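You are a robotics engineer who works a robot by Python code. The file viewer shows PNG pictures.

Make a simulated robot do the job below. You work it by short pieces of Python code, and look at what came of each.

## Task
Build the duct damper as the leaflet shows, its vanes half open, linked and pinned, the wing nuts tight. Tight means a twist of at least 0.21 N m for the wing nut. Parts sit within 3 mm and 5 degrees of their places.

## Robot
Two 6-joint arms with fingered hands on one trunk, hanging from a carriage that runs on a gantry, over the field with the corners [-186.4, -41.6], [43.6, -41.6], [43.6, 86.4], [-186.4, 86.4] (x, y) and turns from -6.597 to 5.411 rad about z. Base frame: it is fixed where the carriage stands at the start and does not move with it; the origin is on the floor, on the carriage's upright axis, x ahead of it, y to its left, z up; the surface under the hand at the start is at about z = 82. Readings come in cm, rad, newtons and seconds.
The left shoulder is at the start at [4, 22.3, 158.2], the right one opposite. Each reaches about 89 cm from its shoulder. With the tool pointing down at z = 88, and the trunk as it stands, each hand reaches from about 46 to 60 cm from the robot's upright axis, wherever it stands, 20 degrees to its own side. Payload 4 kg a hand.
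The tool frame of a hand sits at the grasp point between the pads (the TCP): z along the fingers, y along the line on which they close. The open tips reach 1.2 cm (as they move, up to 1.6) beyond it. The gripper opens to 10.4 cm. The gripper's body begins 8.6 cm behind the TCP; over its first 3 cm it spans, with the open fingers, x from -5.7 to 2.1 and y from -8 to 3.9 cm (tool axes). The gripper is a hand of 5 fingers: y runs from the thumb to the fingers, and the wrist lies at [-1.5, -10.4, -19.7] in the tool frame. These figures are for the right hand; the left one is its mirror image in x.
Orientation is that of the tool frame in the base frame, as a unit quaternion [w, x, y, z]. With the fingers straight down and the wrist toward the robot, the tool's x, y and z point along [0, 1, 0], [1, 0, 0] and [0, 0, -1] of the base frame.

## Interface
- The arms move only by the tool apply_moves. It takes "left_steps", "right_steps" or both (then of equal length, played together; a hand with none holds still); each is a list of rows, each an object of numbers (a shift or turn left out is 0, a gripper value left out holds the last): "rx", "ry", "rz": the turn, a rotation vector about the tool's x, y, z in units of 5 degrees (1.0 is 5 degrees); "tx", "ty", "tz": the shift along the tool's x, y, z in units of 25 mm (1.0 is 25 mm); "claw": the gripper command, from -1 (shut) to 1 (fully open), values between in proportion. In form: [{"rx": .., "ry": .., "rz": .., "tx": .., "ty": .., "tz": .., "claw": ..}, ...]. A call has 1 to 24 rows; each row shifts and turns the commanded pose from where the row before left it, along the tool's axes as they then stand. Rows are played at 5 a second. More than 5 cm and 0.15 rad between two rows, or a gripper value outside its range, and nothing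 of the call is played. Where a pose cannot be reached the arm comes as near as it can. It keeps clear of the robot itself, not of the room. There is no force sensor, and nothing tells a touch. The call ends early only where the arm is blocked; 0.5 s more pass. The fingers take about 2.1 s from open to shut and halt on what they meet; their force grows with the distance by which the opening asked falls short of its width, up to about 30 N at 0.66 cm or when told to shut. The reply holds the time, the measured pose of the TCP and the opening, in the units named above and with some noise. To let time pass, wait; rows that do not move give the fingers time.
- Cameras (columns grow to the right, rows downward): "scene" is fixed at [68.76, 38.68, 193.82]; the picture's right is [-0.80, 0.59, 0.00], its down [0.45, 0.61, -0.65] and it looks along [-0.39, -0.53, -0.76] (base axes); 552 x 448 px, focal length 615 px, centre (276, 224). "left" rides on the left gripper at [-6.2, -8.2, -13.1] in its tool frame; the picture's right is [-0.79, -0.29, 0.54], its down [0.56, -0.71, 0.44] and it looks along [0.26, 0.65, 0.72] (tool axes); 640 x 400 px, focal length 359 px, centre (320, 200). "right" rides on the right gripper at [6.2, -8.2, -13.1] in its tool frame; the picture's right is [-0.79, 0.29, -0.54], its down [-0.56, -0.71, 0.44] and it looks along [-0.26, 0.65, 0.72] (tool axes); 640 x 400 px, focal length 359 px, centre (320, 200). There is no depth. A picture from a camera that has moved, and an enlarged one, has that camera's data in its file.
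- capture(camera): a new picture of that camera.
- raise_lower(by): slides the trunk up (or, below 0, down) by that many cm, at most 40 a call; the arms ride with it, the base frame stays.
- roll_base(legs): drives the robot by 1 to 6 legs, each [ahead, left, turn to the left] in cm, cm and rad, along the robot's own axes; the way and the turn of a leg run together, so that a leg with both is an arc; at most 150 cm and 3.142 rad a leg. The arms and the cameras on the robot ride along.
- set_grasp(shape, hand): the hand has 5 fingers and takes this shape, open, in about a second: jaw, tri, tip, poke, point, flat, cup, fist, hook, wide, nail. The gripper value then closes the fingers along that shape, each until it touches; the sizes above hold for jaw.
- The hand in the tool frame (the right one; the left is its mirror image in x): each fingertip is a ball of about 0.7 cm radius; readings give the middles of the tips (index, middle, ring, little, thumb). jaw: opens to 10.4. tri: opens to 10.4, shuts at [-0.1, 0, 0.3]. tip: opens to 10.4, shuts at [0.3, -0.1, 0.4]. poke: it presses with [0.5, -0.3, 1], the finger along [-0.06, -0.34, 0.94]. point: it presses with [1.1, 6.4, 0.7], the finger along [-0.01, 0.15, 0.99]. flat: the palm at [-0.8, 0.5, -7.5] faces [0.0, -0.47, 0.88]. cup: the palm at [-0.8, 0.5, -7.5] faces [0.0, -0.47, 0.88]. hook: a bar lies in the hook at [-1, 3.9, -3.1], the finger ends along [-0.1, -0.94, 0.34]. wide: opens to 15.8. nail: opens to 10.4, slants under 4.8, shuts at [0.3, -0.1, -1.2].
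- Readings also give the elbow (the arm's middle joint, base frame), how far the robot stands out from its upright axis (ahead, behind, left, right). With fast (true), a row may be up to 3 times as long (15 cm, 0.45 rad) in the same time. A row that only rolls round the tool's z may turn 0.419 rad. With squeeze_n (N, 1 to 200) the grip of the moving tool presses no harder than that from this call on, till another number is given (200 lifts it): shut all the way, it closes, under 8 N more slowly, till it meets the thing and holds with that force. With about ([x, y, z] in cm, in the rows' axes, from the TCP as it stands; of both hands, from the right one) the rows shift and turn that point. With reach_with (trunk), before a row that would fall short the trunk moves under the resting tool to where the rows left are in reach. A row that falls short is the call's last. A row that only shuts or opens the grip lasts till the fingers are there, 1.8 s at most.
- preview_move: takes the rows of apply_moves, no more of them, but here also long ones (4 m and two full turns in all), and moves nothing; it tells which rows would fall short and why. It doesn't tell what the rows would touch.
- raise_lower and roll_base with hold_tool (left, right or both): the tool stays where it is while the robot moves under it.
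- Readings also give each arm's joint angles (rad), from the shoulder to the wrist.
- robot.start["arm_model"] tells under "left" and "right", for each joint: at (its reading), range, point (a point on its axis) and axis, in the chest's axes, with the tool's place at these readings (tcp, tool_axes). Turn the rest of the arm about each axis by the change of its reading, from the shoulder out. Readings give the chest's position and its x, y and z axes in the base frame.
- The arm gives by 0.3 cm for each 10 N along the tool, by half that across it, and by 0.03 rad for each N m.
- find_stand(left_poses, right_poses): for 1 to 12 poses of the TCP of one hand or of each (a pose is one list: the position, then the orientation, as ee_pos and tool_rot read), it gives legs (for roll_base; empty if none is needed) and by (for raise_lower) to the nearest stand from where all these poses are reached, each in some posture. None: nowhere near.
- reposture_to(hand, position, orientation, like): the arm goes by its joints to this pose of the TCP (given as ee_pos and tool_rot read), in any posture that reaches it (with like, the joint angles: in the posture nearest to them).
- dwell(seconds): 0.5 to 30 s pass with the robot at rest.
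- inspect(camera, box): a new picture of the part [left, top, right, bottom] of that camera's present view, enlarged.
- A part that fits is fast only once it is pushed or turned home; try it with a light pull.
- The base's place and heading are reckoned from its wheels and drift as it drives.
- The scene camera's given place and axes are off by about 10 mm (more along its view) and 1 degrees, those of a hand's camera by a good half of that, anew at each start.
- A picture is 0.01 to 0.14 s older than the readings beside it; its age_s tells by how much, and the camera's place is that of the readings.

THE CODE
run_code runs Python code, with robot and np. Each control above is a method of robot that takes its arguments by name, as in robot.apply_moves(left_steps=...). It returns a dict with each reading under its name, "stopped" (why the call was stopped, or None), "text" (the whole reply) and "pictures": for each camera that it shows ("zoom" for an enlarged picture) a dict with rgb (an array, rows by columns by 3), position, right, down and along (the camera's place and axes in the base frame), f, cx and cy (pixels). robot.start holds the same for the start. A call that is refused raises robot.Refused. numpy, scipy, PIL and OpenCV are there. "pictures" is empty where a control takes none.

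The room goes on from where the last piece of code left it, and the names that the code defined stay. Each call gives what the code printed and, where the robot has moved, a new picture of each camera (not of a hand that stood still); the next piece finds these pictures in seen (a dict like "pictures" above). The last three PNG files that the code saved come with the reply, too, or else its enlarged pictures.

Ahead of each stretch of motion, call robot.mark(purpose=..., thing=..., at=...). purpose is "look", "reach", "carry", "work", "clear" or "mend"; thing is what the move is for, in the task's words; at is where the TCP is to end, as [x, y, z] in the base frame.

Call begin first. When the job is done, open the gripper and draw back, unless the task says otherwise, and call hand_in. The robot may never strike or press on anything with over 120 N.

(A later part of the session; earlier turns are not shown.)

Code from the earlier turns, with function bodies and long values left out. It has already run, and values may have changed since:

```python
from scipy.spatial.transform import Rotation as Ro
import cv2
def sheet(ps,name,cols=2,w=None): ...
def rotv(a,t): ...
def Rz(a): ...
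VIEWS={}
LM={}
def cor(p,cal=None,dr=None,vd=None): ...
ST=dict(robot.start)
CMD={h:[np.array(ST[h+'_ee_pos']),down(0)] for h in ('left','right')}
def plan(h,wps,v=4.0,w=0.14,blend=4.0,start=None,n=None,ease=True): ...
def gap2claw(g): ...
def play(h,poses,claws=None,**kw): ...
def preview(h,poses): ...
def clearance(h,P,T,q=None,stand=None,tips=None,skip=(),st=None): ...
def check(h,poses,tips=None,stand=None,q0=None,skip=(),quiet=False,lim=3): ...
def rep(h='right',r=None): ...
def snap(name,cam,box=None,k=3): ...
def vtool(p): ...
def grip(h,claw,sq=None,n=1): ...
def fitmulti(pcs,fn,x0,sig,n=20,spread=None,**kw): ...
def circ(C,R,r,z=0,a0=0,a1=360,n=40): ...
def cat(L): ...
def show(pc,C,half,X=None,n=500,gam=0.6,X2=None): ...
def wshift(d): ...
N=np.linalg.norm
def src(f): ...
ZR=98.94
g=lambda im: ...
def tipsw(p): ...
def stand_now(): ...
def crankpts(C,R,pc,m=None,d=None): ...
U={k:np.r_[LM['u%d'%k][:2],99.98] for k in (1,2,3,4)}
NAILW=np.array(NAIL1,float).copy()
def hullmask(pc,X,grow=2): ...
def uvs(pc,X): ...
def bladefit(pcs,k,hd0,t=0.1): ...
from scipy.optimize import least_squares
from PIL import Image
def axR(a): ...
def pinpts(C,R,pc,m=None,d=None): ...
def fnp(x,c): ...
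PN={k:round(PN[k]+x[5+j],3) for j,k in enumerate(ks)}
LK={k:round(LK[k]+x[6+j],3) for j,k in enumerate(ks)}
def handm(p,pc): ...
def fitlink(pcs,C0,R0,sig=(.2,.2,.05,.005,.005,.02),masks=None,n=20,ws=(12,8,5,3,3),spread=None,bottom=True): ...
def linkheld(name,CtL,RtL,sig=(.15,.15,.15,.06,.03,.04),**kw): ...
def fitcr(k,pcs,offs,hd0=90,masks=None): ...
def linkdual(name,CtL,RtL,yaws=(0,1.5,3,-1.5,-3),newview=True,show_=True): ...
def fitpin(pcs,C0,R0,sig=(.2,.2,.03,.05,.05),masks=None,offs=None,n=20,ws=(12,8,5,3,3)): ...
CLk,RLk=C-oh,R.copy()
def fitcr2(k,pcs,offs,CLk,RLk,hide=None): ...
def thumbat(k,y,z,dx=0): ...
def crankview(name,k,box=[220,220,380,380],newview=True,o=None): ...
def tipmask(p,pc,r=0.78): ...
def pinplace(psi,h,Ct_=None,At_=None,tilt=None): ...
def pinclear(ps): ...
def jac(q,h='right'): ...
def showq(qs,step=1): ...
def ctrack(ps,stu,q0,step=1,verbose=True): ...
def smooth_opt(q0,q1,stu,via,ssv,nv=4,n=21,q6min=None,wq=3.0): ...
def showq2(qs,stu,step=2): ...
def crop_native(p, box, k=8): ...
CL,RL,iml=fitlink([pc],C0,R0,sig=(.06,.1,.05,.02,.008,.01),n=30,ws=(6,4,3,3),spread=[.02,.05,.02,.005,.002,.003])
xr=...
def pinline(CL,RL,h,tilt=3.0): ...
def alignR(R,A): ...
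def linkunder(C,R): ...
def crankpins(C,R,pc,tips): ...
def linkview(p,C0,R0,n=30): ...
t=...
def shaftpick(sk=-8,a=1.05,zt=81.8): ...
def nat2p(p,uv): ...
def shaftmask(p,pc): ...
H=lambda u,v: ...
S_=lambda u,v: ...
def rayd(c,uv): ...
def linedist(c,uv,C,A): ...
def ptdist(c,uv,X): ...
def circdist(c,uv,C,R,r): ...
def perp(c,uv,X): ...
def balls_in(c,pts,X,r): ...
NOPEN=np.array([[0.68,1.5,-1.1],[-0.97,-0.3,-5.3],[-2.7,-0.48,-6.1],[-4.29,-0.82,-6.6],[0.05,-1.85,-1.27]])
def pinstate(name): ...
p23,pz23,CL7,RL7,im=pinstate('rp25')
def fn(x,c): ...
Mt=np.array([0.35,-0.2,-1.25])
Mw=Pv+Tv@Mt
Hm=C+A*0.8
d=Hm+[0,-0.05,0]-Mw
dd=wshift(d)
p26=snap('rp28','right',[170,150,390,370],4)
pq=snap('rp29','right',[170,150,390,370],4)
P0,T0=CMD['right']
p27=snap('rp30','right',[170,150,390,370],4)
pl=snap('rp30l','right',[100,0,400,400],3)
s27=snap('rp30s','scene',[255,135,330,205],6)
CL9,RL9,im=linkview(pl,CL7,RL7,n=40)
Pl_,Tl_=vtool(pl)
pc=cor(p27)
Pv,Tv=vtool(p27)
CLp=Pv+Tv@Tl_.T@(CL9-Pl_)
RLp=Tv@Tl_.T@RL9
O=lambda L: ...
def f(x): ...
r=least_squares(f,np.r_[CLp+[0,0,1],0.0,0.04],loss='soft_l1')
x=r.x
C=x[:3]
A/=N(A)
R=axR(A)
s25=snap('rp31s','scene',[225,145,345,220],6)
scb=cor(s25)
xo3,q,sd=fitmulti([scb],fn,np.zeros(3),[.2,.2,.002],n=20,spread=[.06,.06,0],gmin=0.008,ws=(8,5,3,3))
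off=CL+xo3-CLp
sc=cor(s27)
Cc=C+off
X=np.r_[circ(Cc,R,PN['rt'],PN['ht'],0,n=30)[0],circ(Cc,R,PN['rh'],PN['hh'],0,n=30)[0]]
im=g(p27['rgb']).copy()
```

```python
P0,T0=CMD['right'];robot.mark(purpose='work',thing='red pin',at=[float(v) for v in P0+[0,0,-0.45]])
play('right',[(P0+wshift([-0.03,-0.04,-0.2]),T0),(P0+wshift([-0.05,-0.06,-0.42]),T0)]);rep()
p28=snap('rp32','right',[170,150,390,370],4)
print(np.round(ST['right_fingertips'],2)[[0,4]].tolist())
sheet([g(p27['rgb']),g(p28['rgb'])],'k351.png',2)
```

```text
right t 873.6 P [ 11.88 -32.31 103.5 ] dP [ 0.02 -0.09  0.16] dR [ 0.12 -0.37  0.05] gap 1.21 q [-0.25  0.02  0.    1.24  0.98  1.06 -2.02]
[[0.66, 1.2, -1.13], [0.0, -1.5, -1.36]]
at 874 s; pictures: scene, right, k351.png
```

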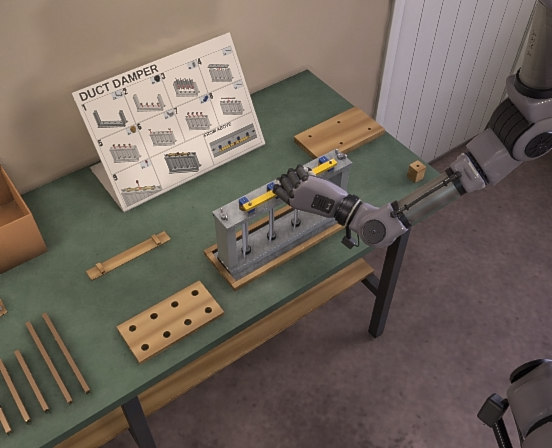

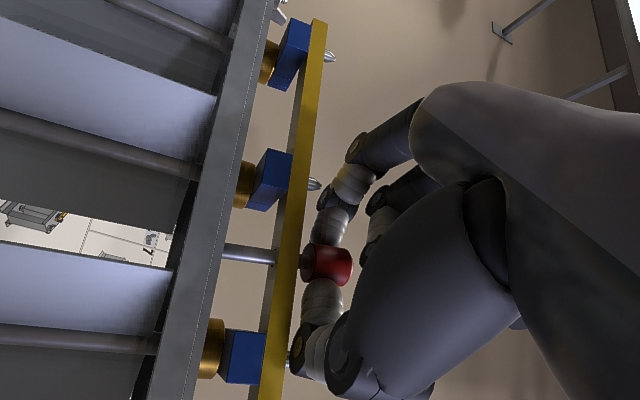

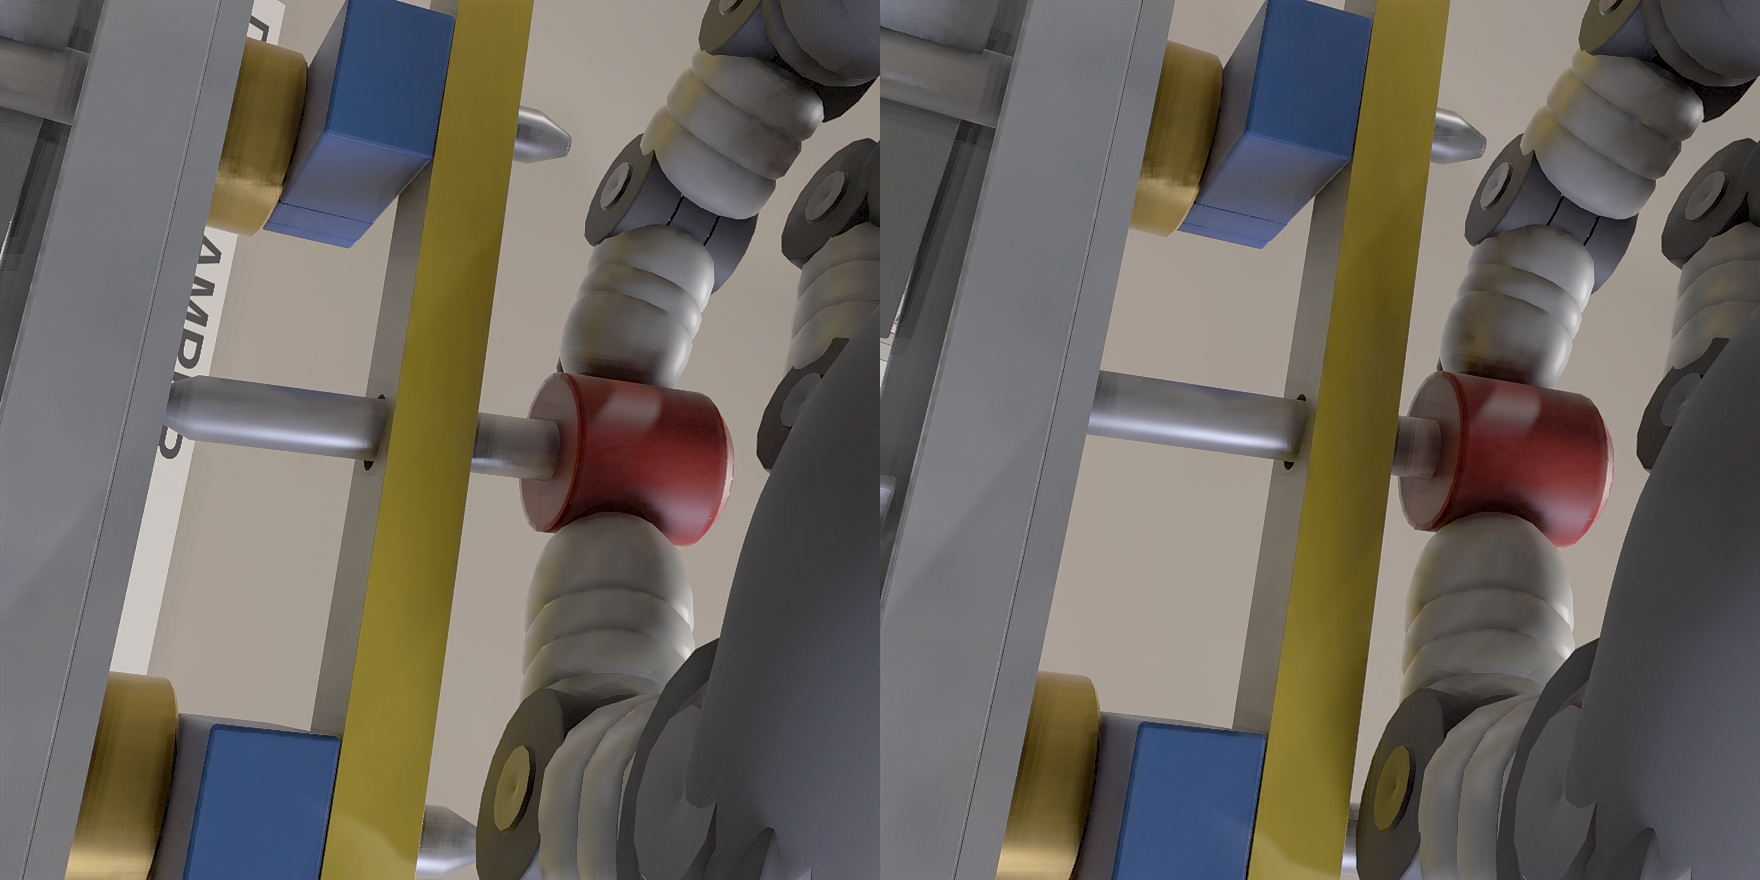

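```python
robot.mark(purpose='clear',thing='red pin',at=[float(v) for v in CMD['right'][0]+[0,4,4]])
grip('right',gap2claw(2.2),None,1);rep()
p29=snap('rp33','right',[170,150,390,370],4)
print(np.round(ST['right_fingertips'],2)[[0,4]].tolist())
Image.fromarray(g(p29['rgb'])).save('k352.png')
```

```text
right t 874.9 P [ 11.86 -32.31 103.5 ] dP [ 0.01 -0.09  0.16] dR [ 0.18 -0.41 -0.03] gap 2.11 q [-0.25  0.02  0.    1.24  0.98  1.06 -2.02]
[[0.69, 1.72, -1.06], [0.05, -1.95, -1.27]]
at 875 s; pictures: scene, right, k352.png
```

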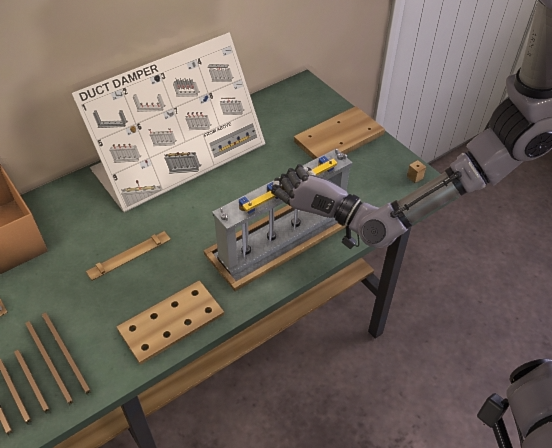

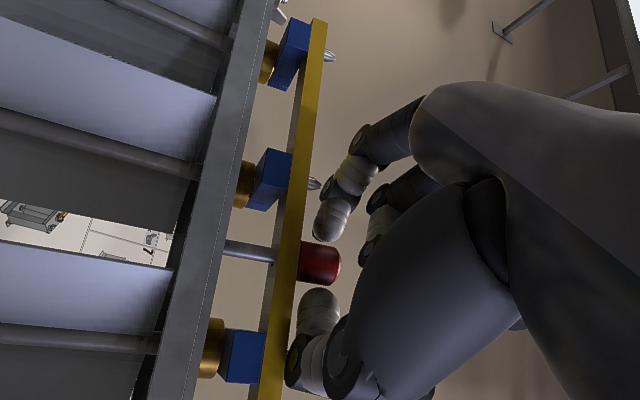

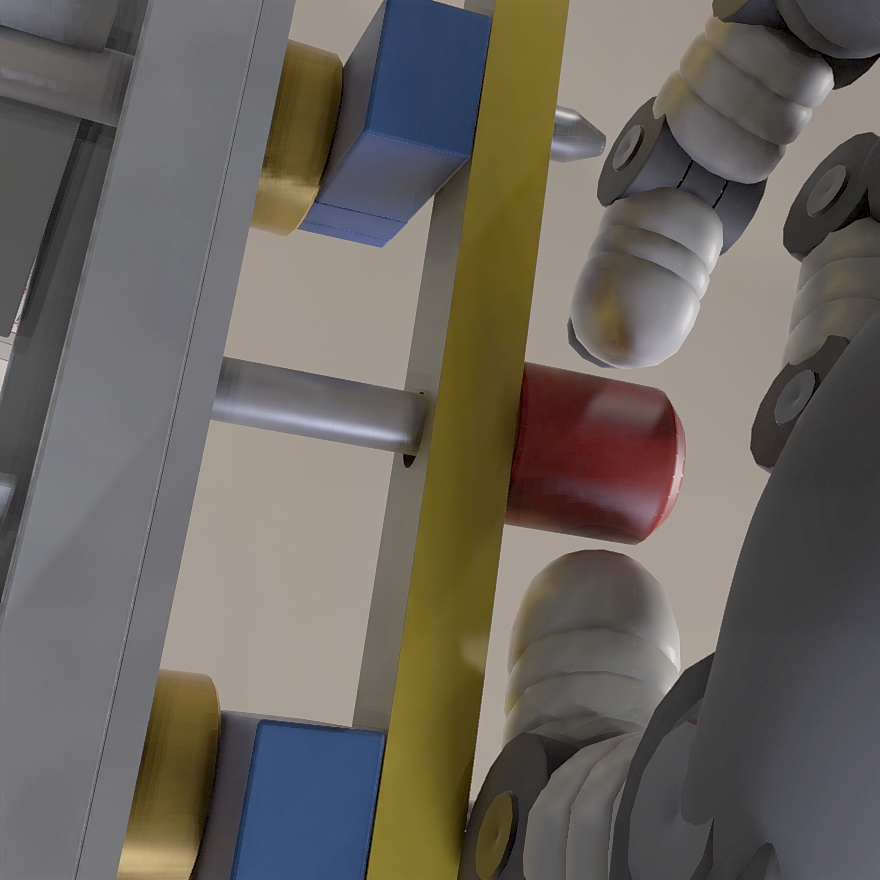

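```python
ks=list(VIEWS.keys())
def cropw(c,X,half,n=450): return show(c,X,half,None,n)
names=['S278','S279','S280','S281','S282','S284c','rp15s']
ims=[cropw(cor(VIEWS[n_]),np.array([22.6,-32.0,101.]),3.0,400) for n_ in names]
sheet(ims,'k353.png',4)
ims=[cv2.resize(g(VIEWS[n_]['rgb']),None,fx=0.5,fy=0.5,interpolation=cv2.INTER_AREA) for n_ in ('R279','R280','R281','R282')]
sheet(ims,'k354.png',2)
sheet([g(VIEWS[n_]['rgb']) for n_ in ('R285','R286','R287')],'k355.png',3,w=1800)
for n_ in ('R278','R279','R280','R281','R282','R285','R286','R287'): print(n_,vtool(VIEWS[n_])[0],VIEWS[n_]['tips'][[0,4]].tolist())
```

```text
R278 [ 12.43 -31.06 102.35] [[0.69, 1.03, -1.22], [-0.02, -1.41, -1.35]]
R279 [ 12.41 -31.23 102.13] [[0.69, 1.03, -1.22], [-0.02, -1.41, -1.35]]
R280 [ 12.28 -31.18 101.27] [[0.69, 1.03, -1.22], [0.08, -1.44, -1.33]]
R281 [ 12.44 -31.17 100.36] [[0.69, 1.03, -1.22], [0.08, -1.44, -1.33]]
R282 [ 12.24 -31.31 104.76] [[0.85, 2.09, -1.16], [0.08, -2.25, -1.3]]
R285 [ 22.75 -31.49 101.46] [[0.86, 2.82, -1.23], [0.0, -3.13, -1.25]]
R286 [ 22.77 -31.49 100.61] [[0.86, 2.82, -1.23], [0.04, -3.03, -1.46]]
R287 [ 22.85 -31.18 101.67] [[0.86, 2.82, -1.23], [-0.02, -3.22, -1.21]]
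at 875 s; pictures: k353.png, k354.png, k355.png
```

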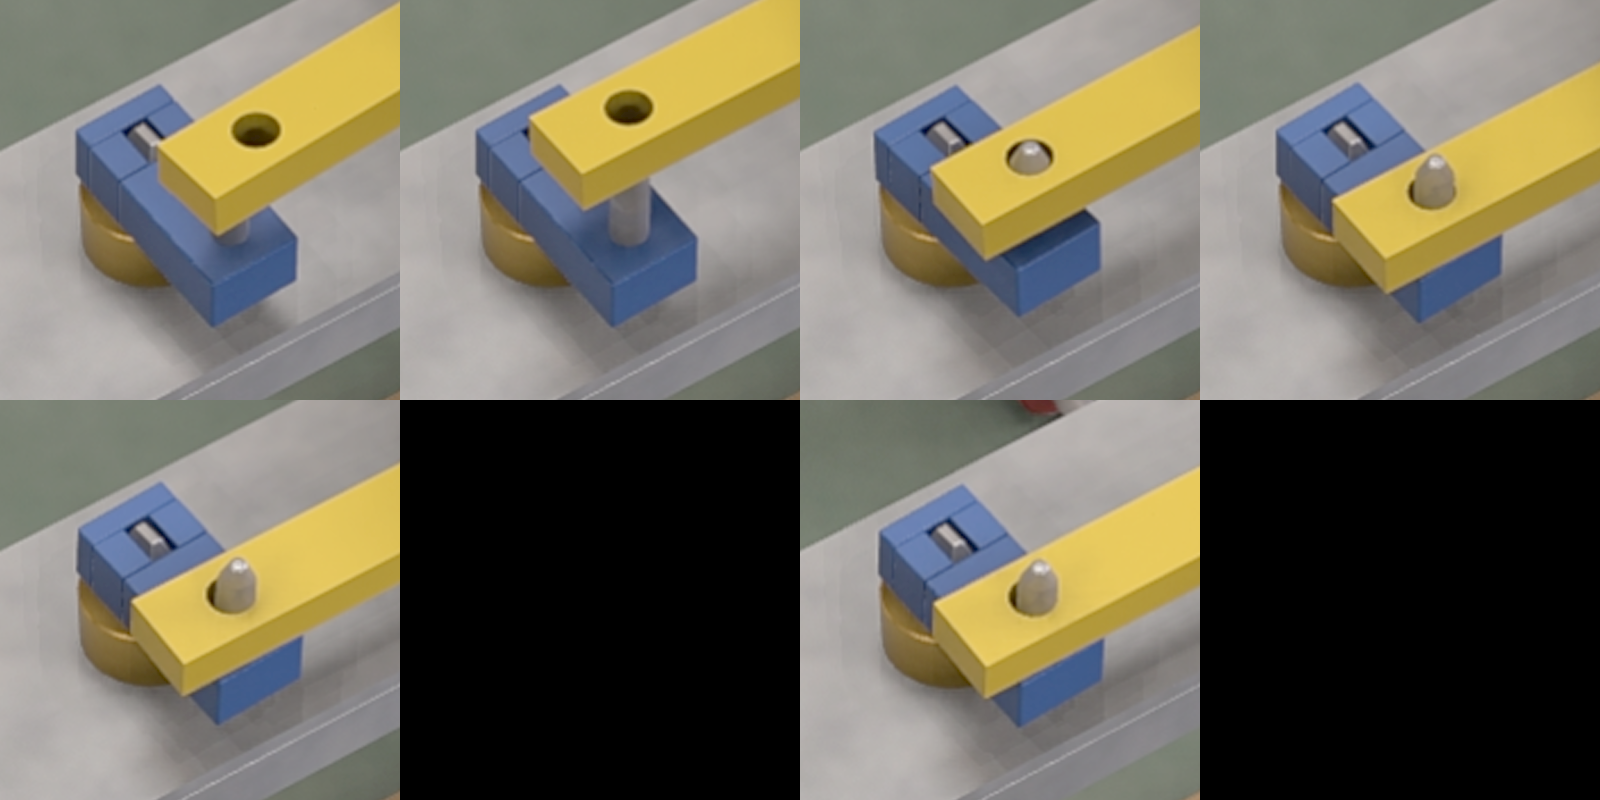

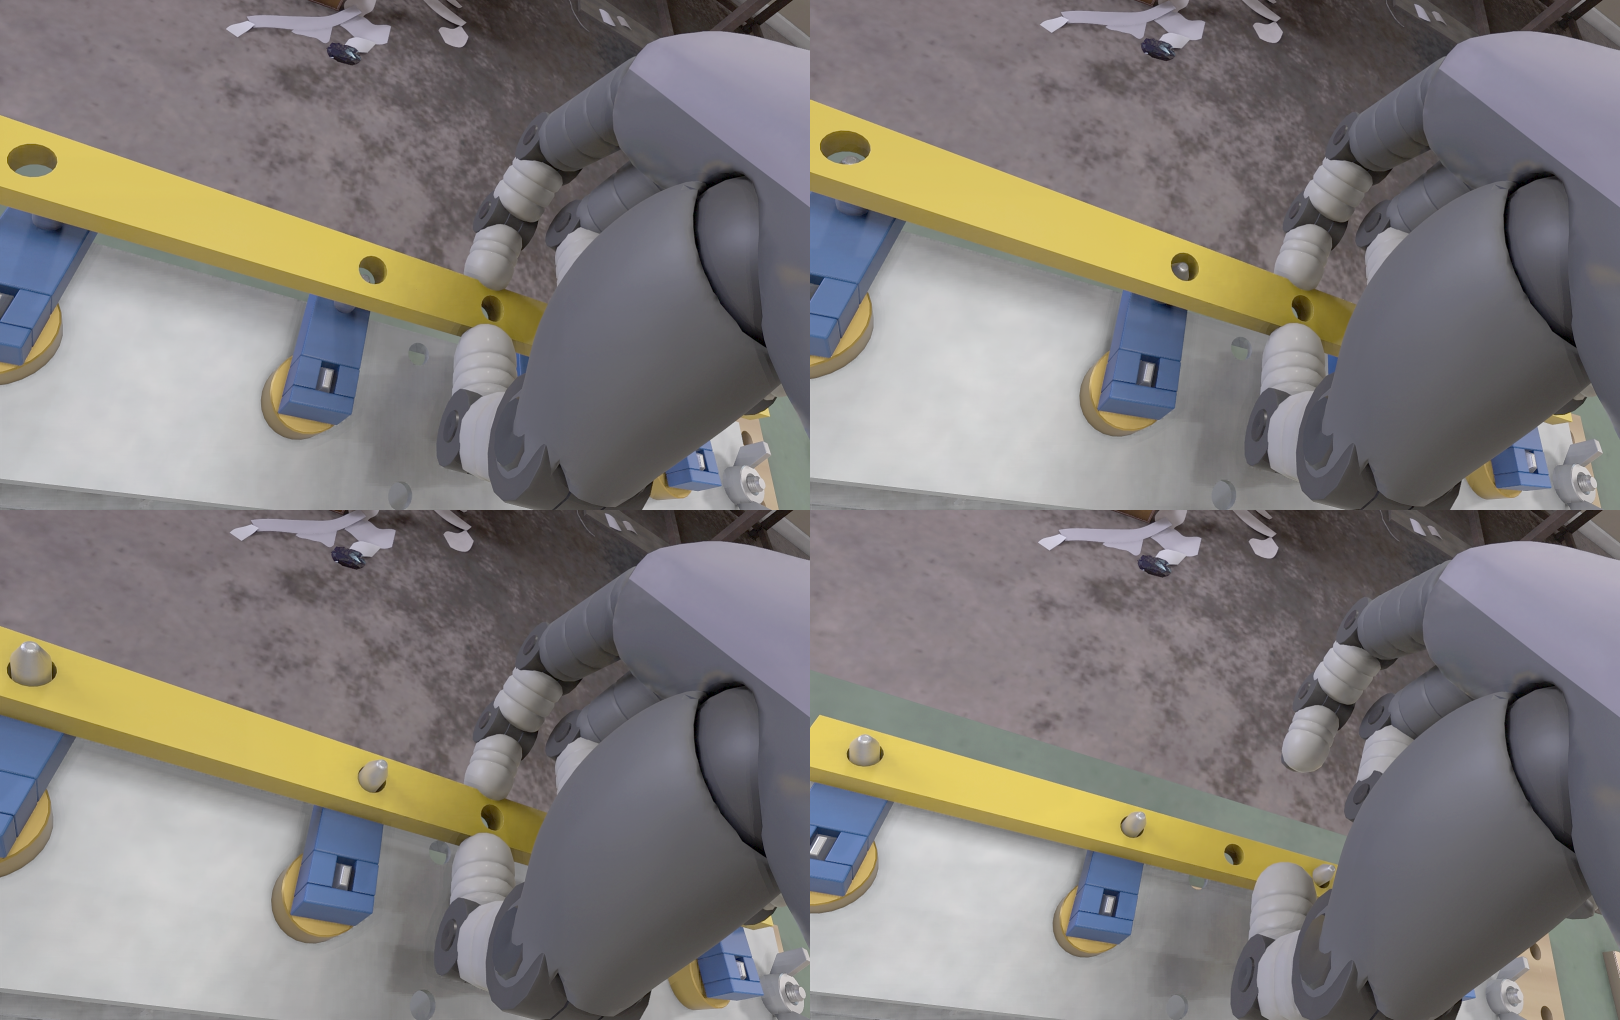

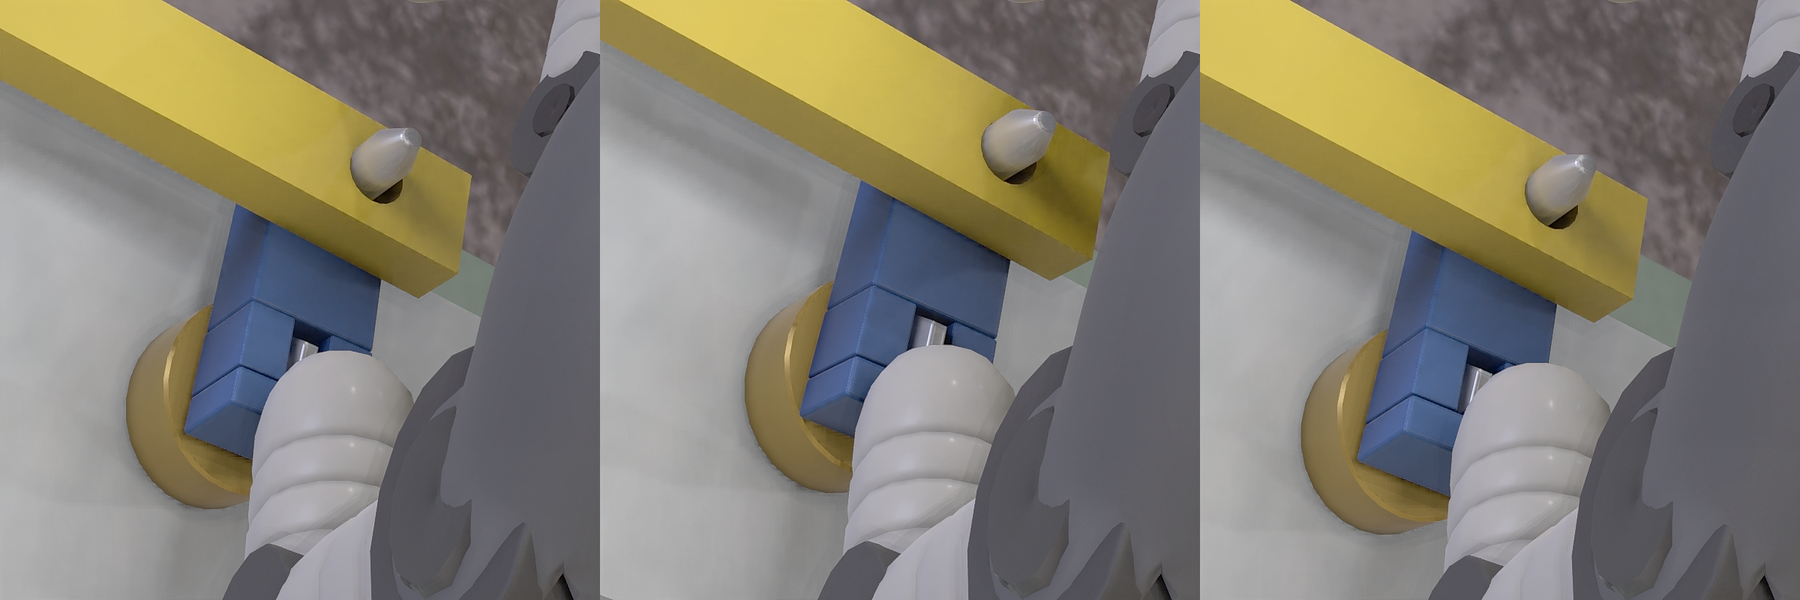

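```python
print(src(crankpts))
for n_ in ('R238','R238w','R239w','R251','R259w','R262','R262w','R263','R263L','R266w','R269','R269w','R270','R275','R276','R277'):
    print(n_,vtool(VIEWS[n_])[0].round(1),VIEWS[n_]['tips'][[0,4],1].round(1))
sheet([cv2.resize(g(VIEWS[n_]['rgb']),None,fx=0.6,fy=0.6,interpolation=cv2.INTER_AREA) for n_ in ('R238w','R262w','R266w','R269w')],'k356.png',2)
```

```text
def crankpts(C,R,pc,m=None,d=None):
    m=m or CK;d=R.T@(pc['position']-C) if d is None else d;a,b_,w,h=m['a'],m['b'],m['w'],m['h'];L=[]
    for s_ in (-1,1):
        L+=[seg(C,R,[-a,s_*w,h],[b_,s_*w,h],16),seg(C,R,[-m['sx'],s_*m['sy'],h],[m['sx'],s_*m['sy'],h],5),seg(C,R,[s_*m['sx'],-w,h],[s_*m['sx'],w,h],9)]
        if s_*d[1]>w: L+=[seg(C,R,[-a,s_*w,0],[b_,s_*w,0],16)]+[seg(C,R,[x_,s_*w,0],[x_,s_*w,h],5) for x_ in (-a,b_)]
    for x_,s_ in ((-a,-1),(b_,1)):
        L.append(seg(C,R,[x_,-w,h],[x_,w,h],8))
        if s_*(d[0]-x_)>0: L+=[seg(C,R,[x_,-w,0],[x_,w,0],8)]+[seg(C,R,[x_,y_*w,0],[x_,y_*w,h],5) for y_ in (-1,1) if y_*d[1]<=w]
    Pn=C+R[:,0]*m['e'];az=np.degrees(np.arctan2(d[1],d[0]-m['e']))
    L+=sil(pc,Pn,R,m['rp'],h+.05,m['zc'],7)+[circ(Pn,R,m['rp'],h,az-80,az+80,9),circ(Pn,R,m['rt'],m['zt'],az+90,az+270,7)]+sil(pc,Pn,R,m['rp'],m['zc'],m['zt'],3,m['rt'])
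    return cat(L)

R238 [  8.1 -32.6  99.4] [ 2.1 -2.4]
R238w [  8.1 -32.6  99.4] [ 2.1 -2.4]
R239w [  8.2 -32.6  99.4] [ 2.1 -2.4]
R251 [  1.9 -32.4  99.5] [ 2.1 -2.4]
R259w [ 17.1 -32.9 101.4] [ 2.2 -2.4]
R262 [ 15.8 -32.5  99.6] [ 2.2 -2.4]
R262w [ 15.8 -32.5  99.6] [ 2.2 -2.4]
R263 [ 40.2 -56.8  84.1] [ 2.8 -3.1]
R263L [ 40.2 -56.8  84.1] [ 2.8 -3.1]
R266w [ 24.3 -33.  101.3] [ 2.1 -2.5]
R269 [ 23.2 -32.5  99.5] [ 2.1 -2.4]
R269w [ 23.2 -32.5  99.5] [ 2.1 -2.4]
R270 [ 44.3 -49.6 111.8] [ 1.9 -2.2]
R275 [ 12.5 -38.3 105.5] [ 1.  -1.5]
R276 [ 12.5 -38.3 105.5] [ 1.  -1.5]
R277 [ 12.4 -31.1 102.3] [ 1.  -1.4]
at 875 s; pictures: k356.png
```

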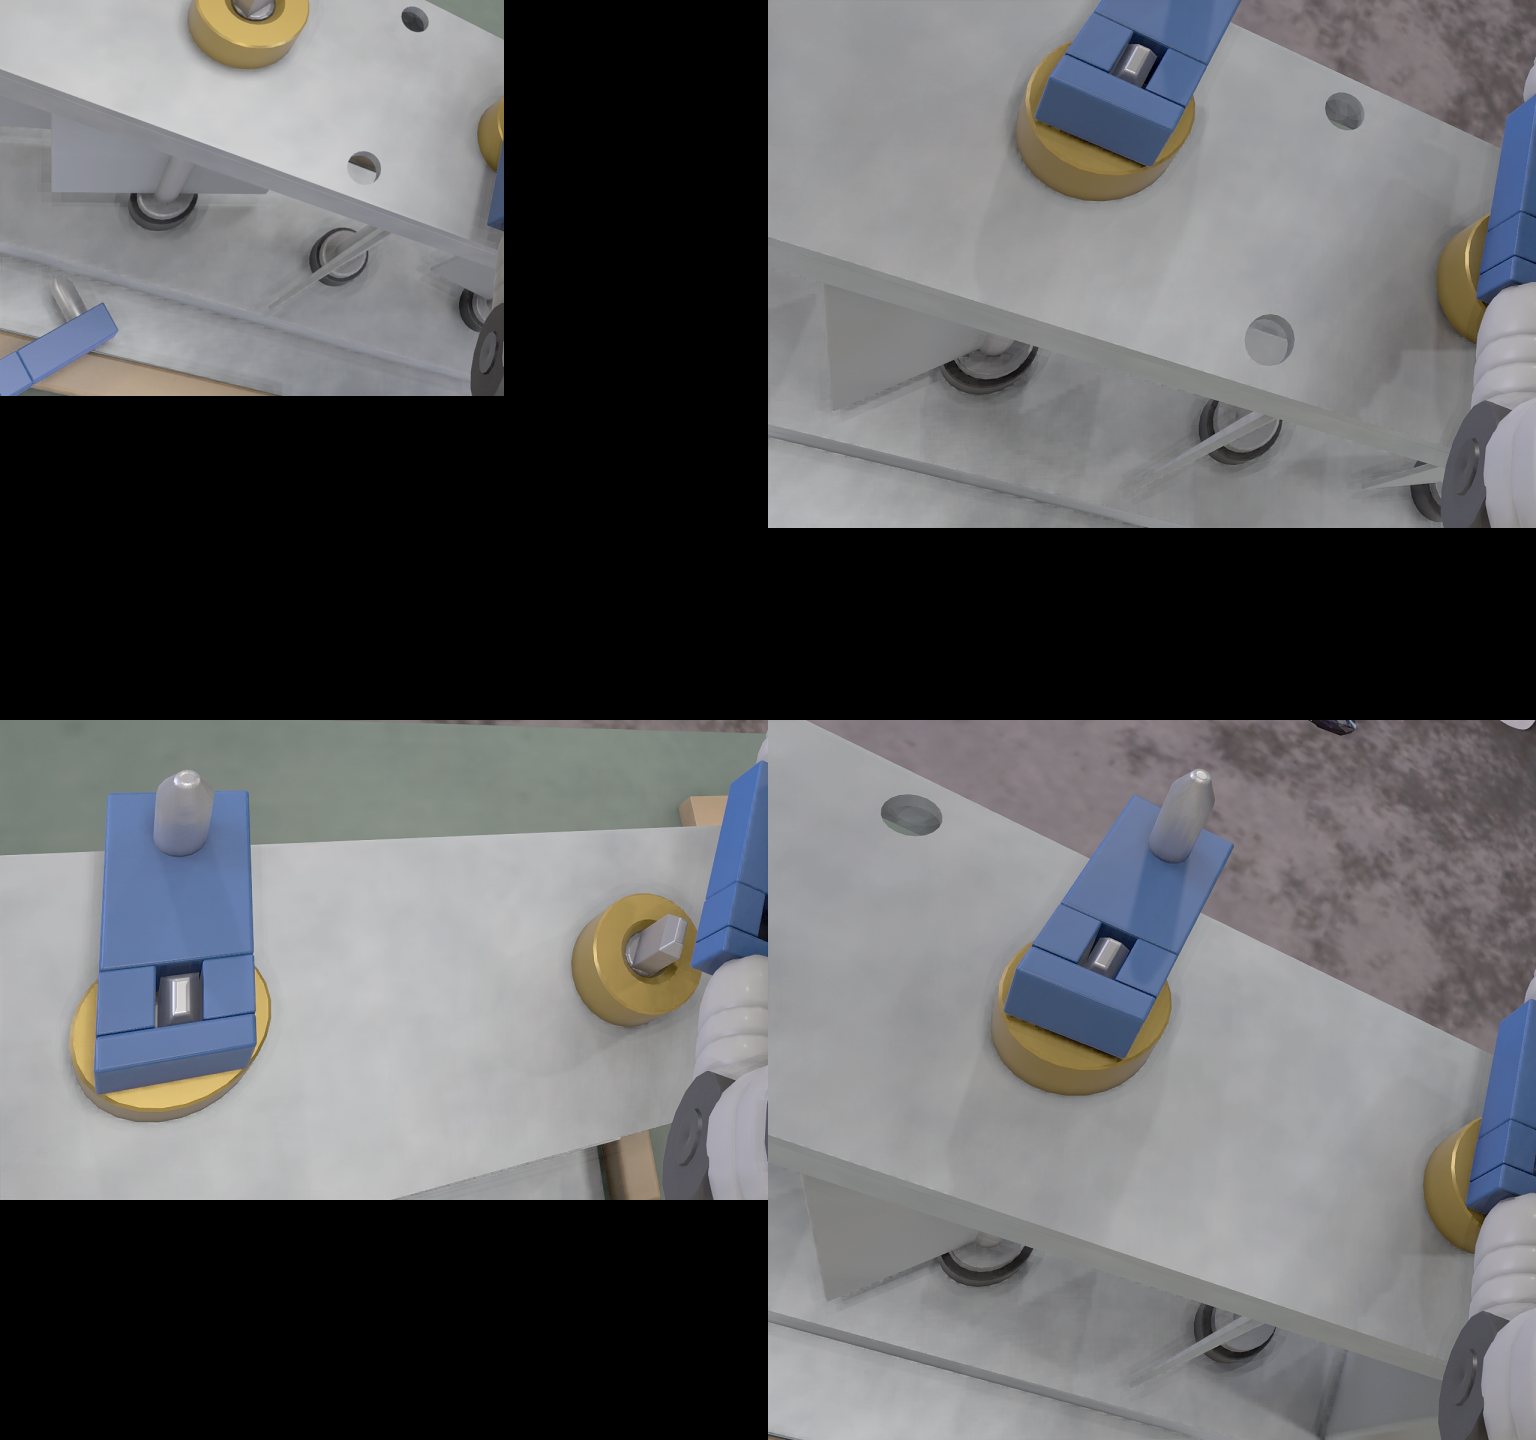

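```python
def crankfree(name,k,p0=4,show_=False):
    p=VIEWS[name];pc=cor(p);Ub=np.r_[U[k][:2],ZR];I=np.eye(3);a=np.degrees(np.arctan2(*(pc['position']-Ub)[1::-1]))
    hand=p['cam']!='scene'
    def flange(o): 
        lo,hi=(-80,80) if hand else (-85,-5)
        return cat([circ(Ub+o,I,1.09,0.02,a+lo,a+hi,24),circ(Ub+o,I,1.06,1.04,a+lo,a+(hi if hand else -25),18)])
    C0=U[k]+[0,0,.0];R0=Rz(np.pi/2);d=R0.T@(pc['position']-C0)
    def pose(x):
        R=R0@Ro.from_rotvec([x[5],0,x[6]]).as_matrix()@rotv(np.array([0,1.,0]),x[7]);E=C0+R0@[1.05+x[3],x[4],0];return E-R@[1.05,0,0],R
    def fn(x,c):
        C,R=pose(x);return cat([flange(x[:3]),crankpts(C+x[:3],R,c,d=d)])
    best=None
    for p0 in (1.5,4,6.5):
        x0=np.r_[0,0,0,0,0,0,0,np.radians(p0)];S=np.array([.15,.15,.1 if hand else .01,.07,.05,.01,.05,.08])
        x,q,sd=fitmulti([pc],fn,x0,S,n=14,spread=S*[.6,.6,.4,.4,.4,0,.5,.1],gmin=0.006,ws=(10,6,3,3))
        if best is None or q>best[0]: best=(q,x,sd)
    q,x,sd=best;print(name,'crank',k,'q %.2f'%q,'pitch %.1f +- %.1f'%(np.degrees(x[7]),np.degrees(sd[7])),'slide %.2f'%x[3],'yaw %.1f'%np.degrees(x[6]),'off',x[:3].round(2))
    return show(pc,U[k]+x[:3]+[0,0.8,0.8],2.8,fn(x,pc)[0],450)
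ims=[crankfree('R262w',3),crankfree('R266w',2),crankfree('R269w',2)]+[crankfree('S276b',k) for k in (1,2,3,4)]
sheet(ims,'k357.png',4)
```

```text
R262w crank 3 q 0.56 pitch 4.7 +- 0.5 slide -0.02 yaw -1.3 off [-0.02 -0.11  0.11]
R266w crank 2 q 0.65 pitch 5.9 +- 0.3 slide -0.04 yaw 0.1 off [-0.14 -0.03  0.04]
R269w crank 2 q 0.85 pitch 6.1 +- 0.3 slide -0.01 yaw 1.0 off [-0.07 -0.16  0.09]
S276b crank 1 q 0.96 pitch 5.3 +- 0.7 slide -0.02 yaw 1.0 off [-0.04 -0.01  0.  ]
S276b crank 2 q 0.97 pitch 5.9 +- 0.6 slide -0.02 yaw 1.1 off [-0.11 -0.03  0.  ]
S276b crank 3 q 0.95 pitch 5.3 +- 0.7 slide -0.03 yaw -0.9 off [-0.03 -0.01  0.  ]
S276b crank 4 q 0.75 pitch 6.2 +- 0.9 slide -0.03 yaw 0.1 off [-0.05 -0.    0.  ]
at 875 s; pictures: k357.png
```

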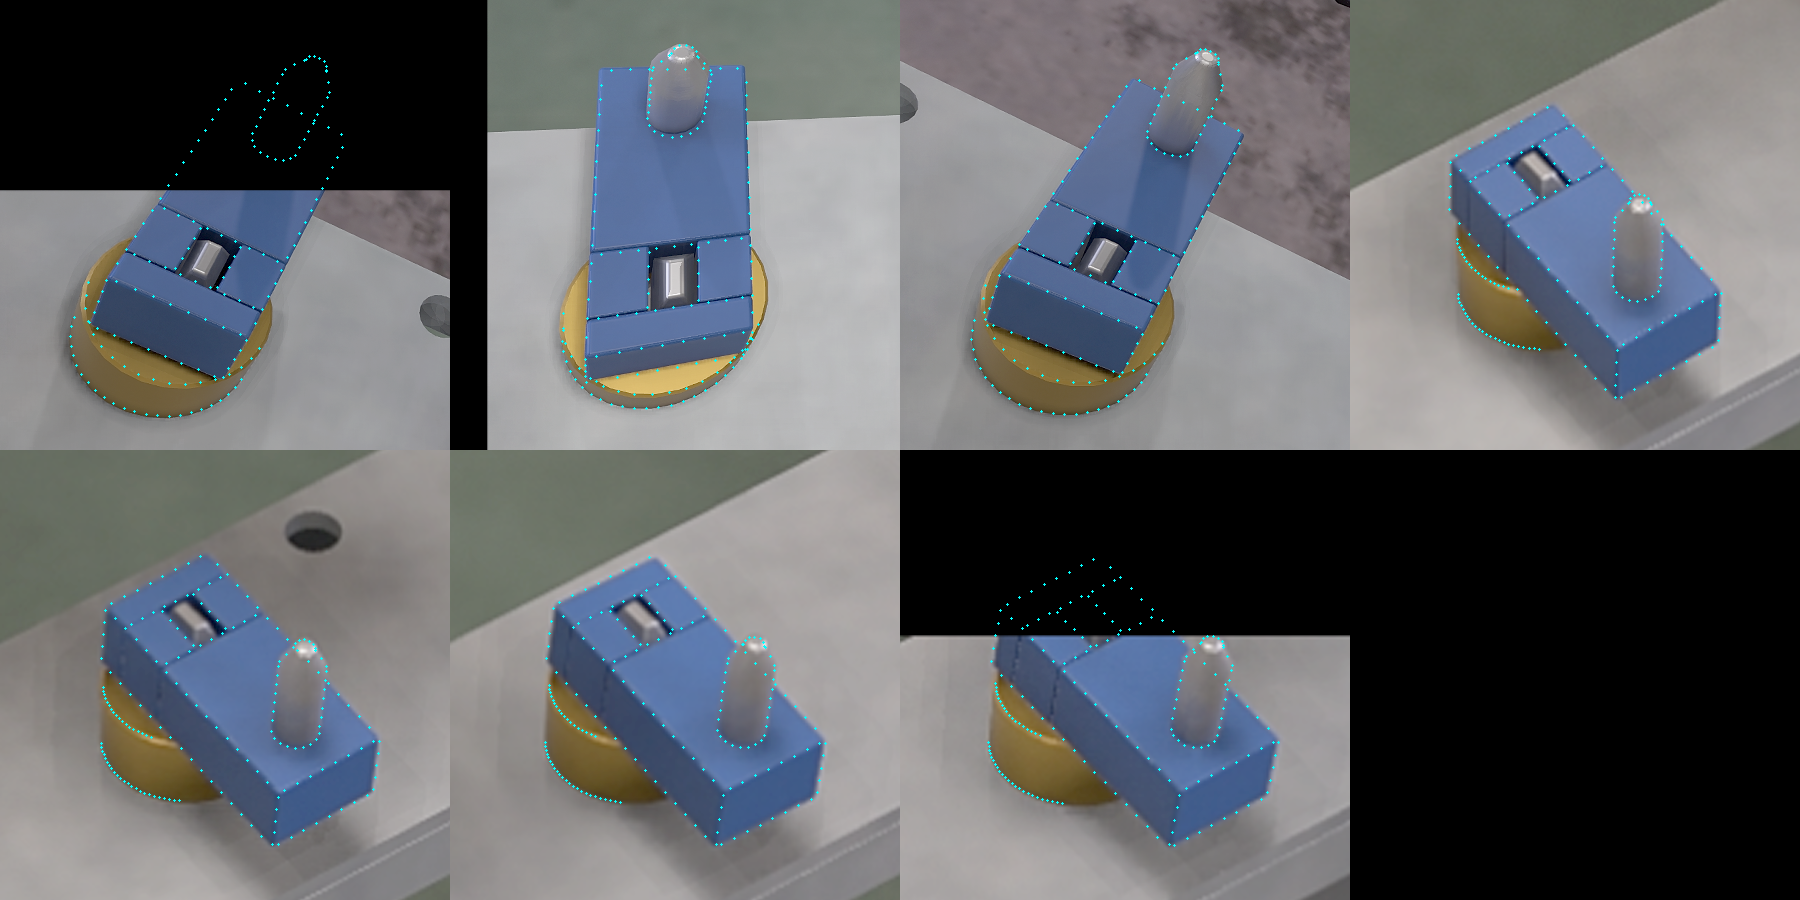

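```python
P0,T0=CMD['right'];st=stand_now()
back=-T0[:,2].copy();back[2]=0;back/=N(back);print(back)
Pend=np.array([5.0,-19.5,109.5])
ps=plan('right',[(P0+back*2.2+[0,0,1.0],T0),(P0+back*5+[-0.5,0,2.8],T0),(Pend,T0)],v=3.0,w=0.12,blend=2.0)
ps=[(P0+back*0.5+[0,0,0.3],T0)]+ps
check('right',ps,NOPEN,skip=('redpin',),lim=3)
for a in ps: print(a[0].round(1),clearance('right',a[0],a[1],None,None,NOPEN,skip=('redpin',))[0])
t=preview('right',ps);print(t[:40]);assert t.startswith('every row')
robot.mark(purpose='clear',thing='duct damper',at=[float(v) for v in Pend])
play('right',ps,[None]*4+[gap2claw(4.6)]*(len(ps)-4));rep()
```

```text
[0.21 0.98 0.  ]
rows 9 ikerr 0.00 maxdq 0.09 qend [-0.64 -0.25  0.    1.65  0.72  1.04 -2.05] min|q6| 1.03 margin 0.15(j2) [(0.4, 'linkT', 'nailj', 0), (0.4, 'pinT2', 'nailj', 0), (1.0, 'pinT3', 'nailj', 0), (1.1, 'crankT3', 'nailj', 0), (1.7, 'crankT2', 'nailj', 0)]
[ 12.  -31.7 103.6] (0.4, 'linkT', 'nailj')
[ 12.1 -31.  103.9] (0.9, 'pinT2', 'nailj')
[ 12.4 -28.8 105.2] (3.2, 'linkT', 'tip0')
[ 11.8 -26.7 106.4] (5.5, 'linkT', 'tip0')
[ 10.2 -24.9 107.2] (7.3, 'linkT', 'tip0')
[  8.5 -23.2 107.9] (9.2, 'linkT', 'tip0')
[  6.8 -21.4 108.7] (11.0, 'linkT', 'tip0')
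[  5.6 -20.1 109.2] (12.4, 'linkT', 'tip0')
[  5.  -19.5 109.5] (13.1, 'linkT', 'tip0')
right hand would fall short: row 7, 8, 9
Traceback (most recent call last):
  File "code618", line 8, in <module>
    t=preview('right',ps);print(t[:40]);assert t.startswith('every row')
                                               ~~~~~~~~~~~~^^^^^^^^^^^^^
AssertionError
at 875 s; pictures: scene
```

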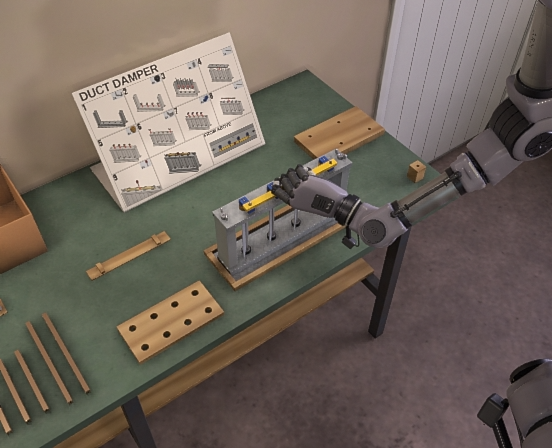

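```python
for Pend in ([-4,-23.5,110.],[-7,-24,110.],[-2,-25,111.]):
    Pend=np.array(Pend);Tend=Rz(np.radians(8))@T0
    ps=plan('right',[(P0+back*2.2+[0,0,1.0],T0),(P0+back*4.5+[-1,0,2.8],T0),(Pend,Tend)],v=3.4,w=0.12,blend=2.0)
    ps=[(P0+back*0.5+[0,0,0.3],T0)]+ps
    check('right',ps[2:],NAILW,skip=('redpin',),lim=4)
    t=preview('right',ps);print(t[:40])
    if t.startswith('every row'): break
assert t.startswith('every row')
robot.mark(purpose='clear',thing='duct damper',at=[float(v) for v in Pend])
play('right',ps,[None]*4+[gap2claw(4.6)]*(len(ps)-4));rep()
sF=snap('fin1','scene',[205,135,365,295],6);Image.fromarray(g(sF['rgb'])).save('k358.png')
```

```text
rows 7 ikerr 0.00 maxdq 0.19 qend [-0.83 -0.03  0.    1.68  0.76  1.07 -1.84] min|q6| 1.01 margin 0.32(j1) []
every row is in reach
right fingertips a
right t 877.2 P [ -3.96 -23.57 110.08] dP [ 0.04 -0.07  0.08] dR [ 0.42 -0.26  0.15] gap 4.31 q [-0.83 -0.02  0.    1.69  0.77  1.06 -1.84]
at 877 s; pictures: scene, right, k358.png
```

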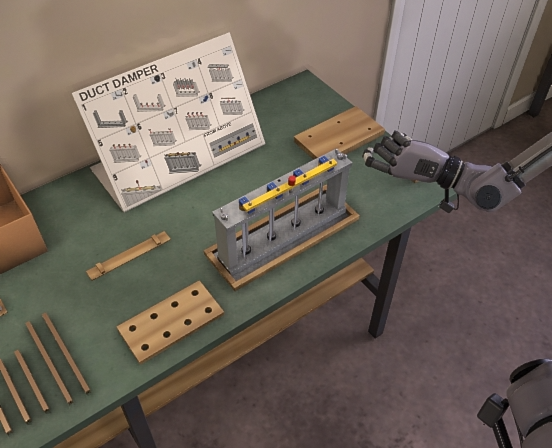

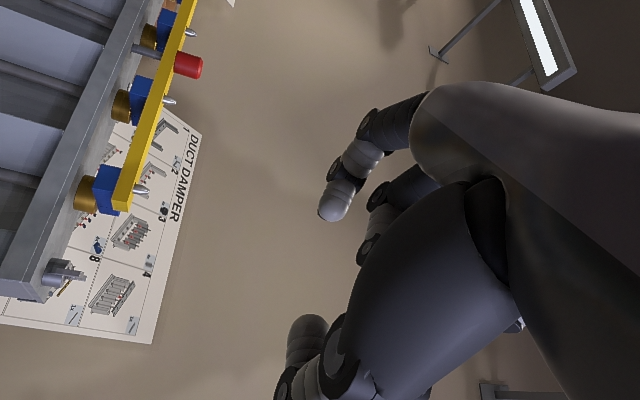

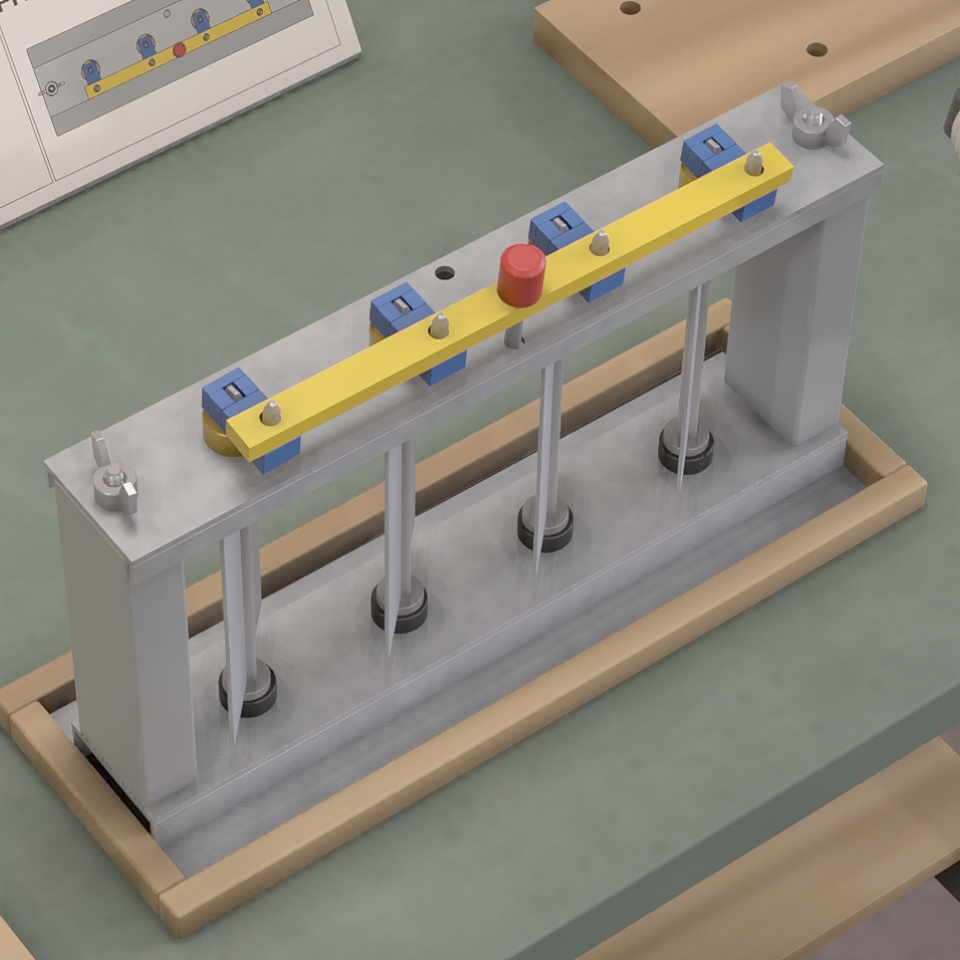

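```python
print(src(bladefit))
hF=snap('fin2','right',[0,0,230,320],4);hz=snap('fin3','right',[60,150,170,230],6)
sc=cor(sF);pc=cor(hF)
Cs,Rs,iml=fitlink([sc],CLk,RLk,sig=(.2,.2,.03,.03,.005,.02))
Cp_,Rp_,ims=fitpin([sc],Cs+[0,0,0.03],axR(np.array([0,0.06,1.])),sig=(.1,.1,.1,.05,.05),n=30,masks=[hullmask(sc,[Cs+Rs@[a*LK['hl'],b_*LK['hw'],z] for a in(-1,1) for b_ in(-1,1) for z in(0,-LK['th'])],-6)])
print('pin underside - link top',(Cp_-Cs).round(2),'tilt',np.degrees(np.arccos(Rp_[2,2])).round(1))
Image.fromarray(g(hF['rgb'])).save('k359.png');sheet([ims[0],g(hz['rgb'])],'k360.png',2)
for k in (1,2,3,4):
    try: r_=bladefit([sc],k,45)
    except Exception as e: print(k,e)
```

```text
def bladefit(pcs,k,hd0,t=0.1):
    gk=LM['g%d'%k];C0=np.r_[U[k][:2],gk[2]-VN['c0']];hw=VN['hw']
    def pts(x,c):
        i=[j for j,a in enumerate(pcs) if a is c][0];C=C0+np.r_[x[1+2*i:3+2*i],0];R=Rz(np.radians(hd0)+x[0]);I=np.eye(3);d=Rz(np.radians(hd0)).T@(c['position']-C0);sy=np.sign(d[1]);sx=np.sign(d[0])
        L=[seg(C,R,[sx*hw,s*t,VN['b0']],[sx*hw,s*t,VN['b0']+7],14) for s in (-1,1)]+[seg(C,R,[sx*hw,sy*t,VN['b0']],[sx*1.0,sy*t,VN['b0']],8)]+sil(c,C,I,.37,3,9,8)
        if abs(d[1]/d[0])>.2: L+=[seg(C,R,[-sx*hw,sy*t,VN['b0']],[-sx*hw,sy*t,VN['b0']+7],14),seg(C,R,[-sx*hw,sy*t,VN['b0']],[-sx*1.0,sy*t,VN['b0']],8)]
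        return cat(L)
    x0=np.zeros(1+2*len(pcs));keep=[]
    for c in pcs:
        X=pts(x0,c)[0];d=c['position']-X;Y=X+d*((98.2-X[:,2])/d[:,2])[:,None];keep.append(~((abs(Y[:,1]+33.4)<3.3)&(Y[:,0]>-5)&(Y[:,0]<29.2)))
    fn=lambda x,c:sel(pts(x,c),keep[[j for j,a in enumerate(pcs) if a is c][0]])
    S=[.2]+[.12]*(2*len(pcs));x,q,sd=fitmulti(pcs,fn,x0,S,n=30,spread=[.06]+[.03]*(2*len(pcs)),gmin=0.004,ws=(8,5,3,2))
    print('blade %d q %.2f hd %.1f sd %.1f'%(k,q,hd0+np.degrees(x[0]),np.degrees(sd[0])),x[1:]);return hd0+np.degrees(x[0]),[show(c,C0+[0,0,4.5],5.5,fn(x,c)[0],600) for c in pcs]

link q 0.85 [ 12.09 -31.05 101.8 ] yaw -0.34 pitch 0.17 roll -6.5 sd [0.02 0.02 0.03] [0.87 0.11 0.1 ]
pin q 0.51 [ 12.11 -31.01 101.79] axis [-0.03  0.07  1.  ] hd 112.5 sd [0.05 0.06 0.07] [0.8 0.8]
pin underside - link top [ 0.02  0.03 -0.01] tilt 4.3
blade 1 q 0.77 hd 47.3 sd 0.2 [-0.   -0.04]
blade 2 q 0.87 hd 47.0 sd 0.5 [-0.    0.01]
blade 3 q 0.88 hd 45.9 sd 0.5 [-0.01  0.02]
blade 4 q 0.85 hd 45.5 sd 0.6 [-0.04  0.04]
at 877 s; pictures: k359.png, k360.png
```

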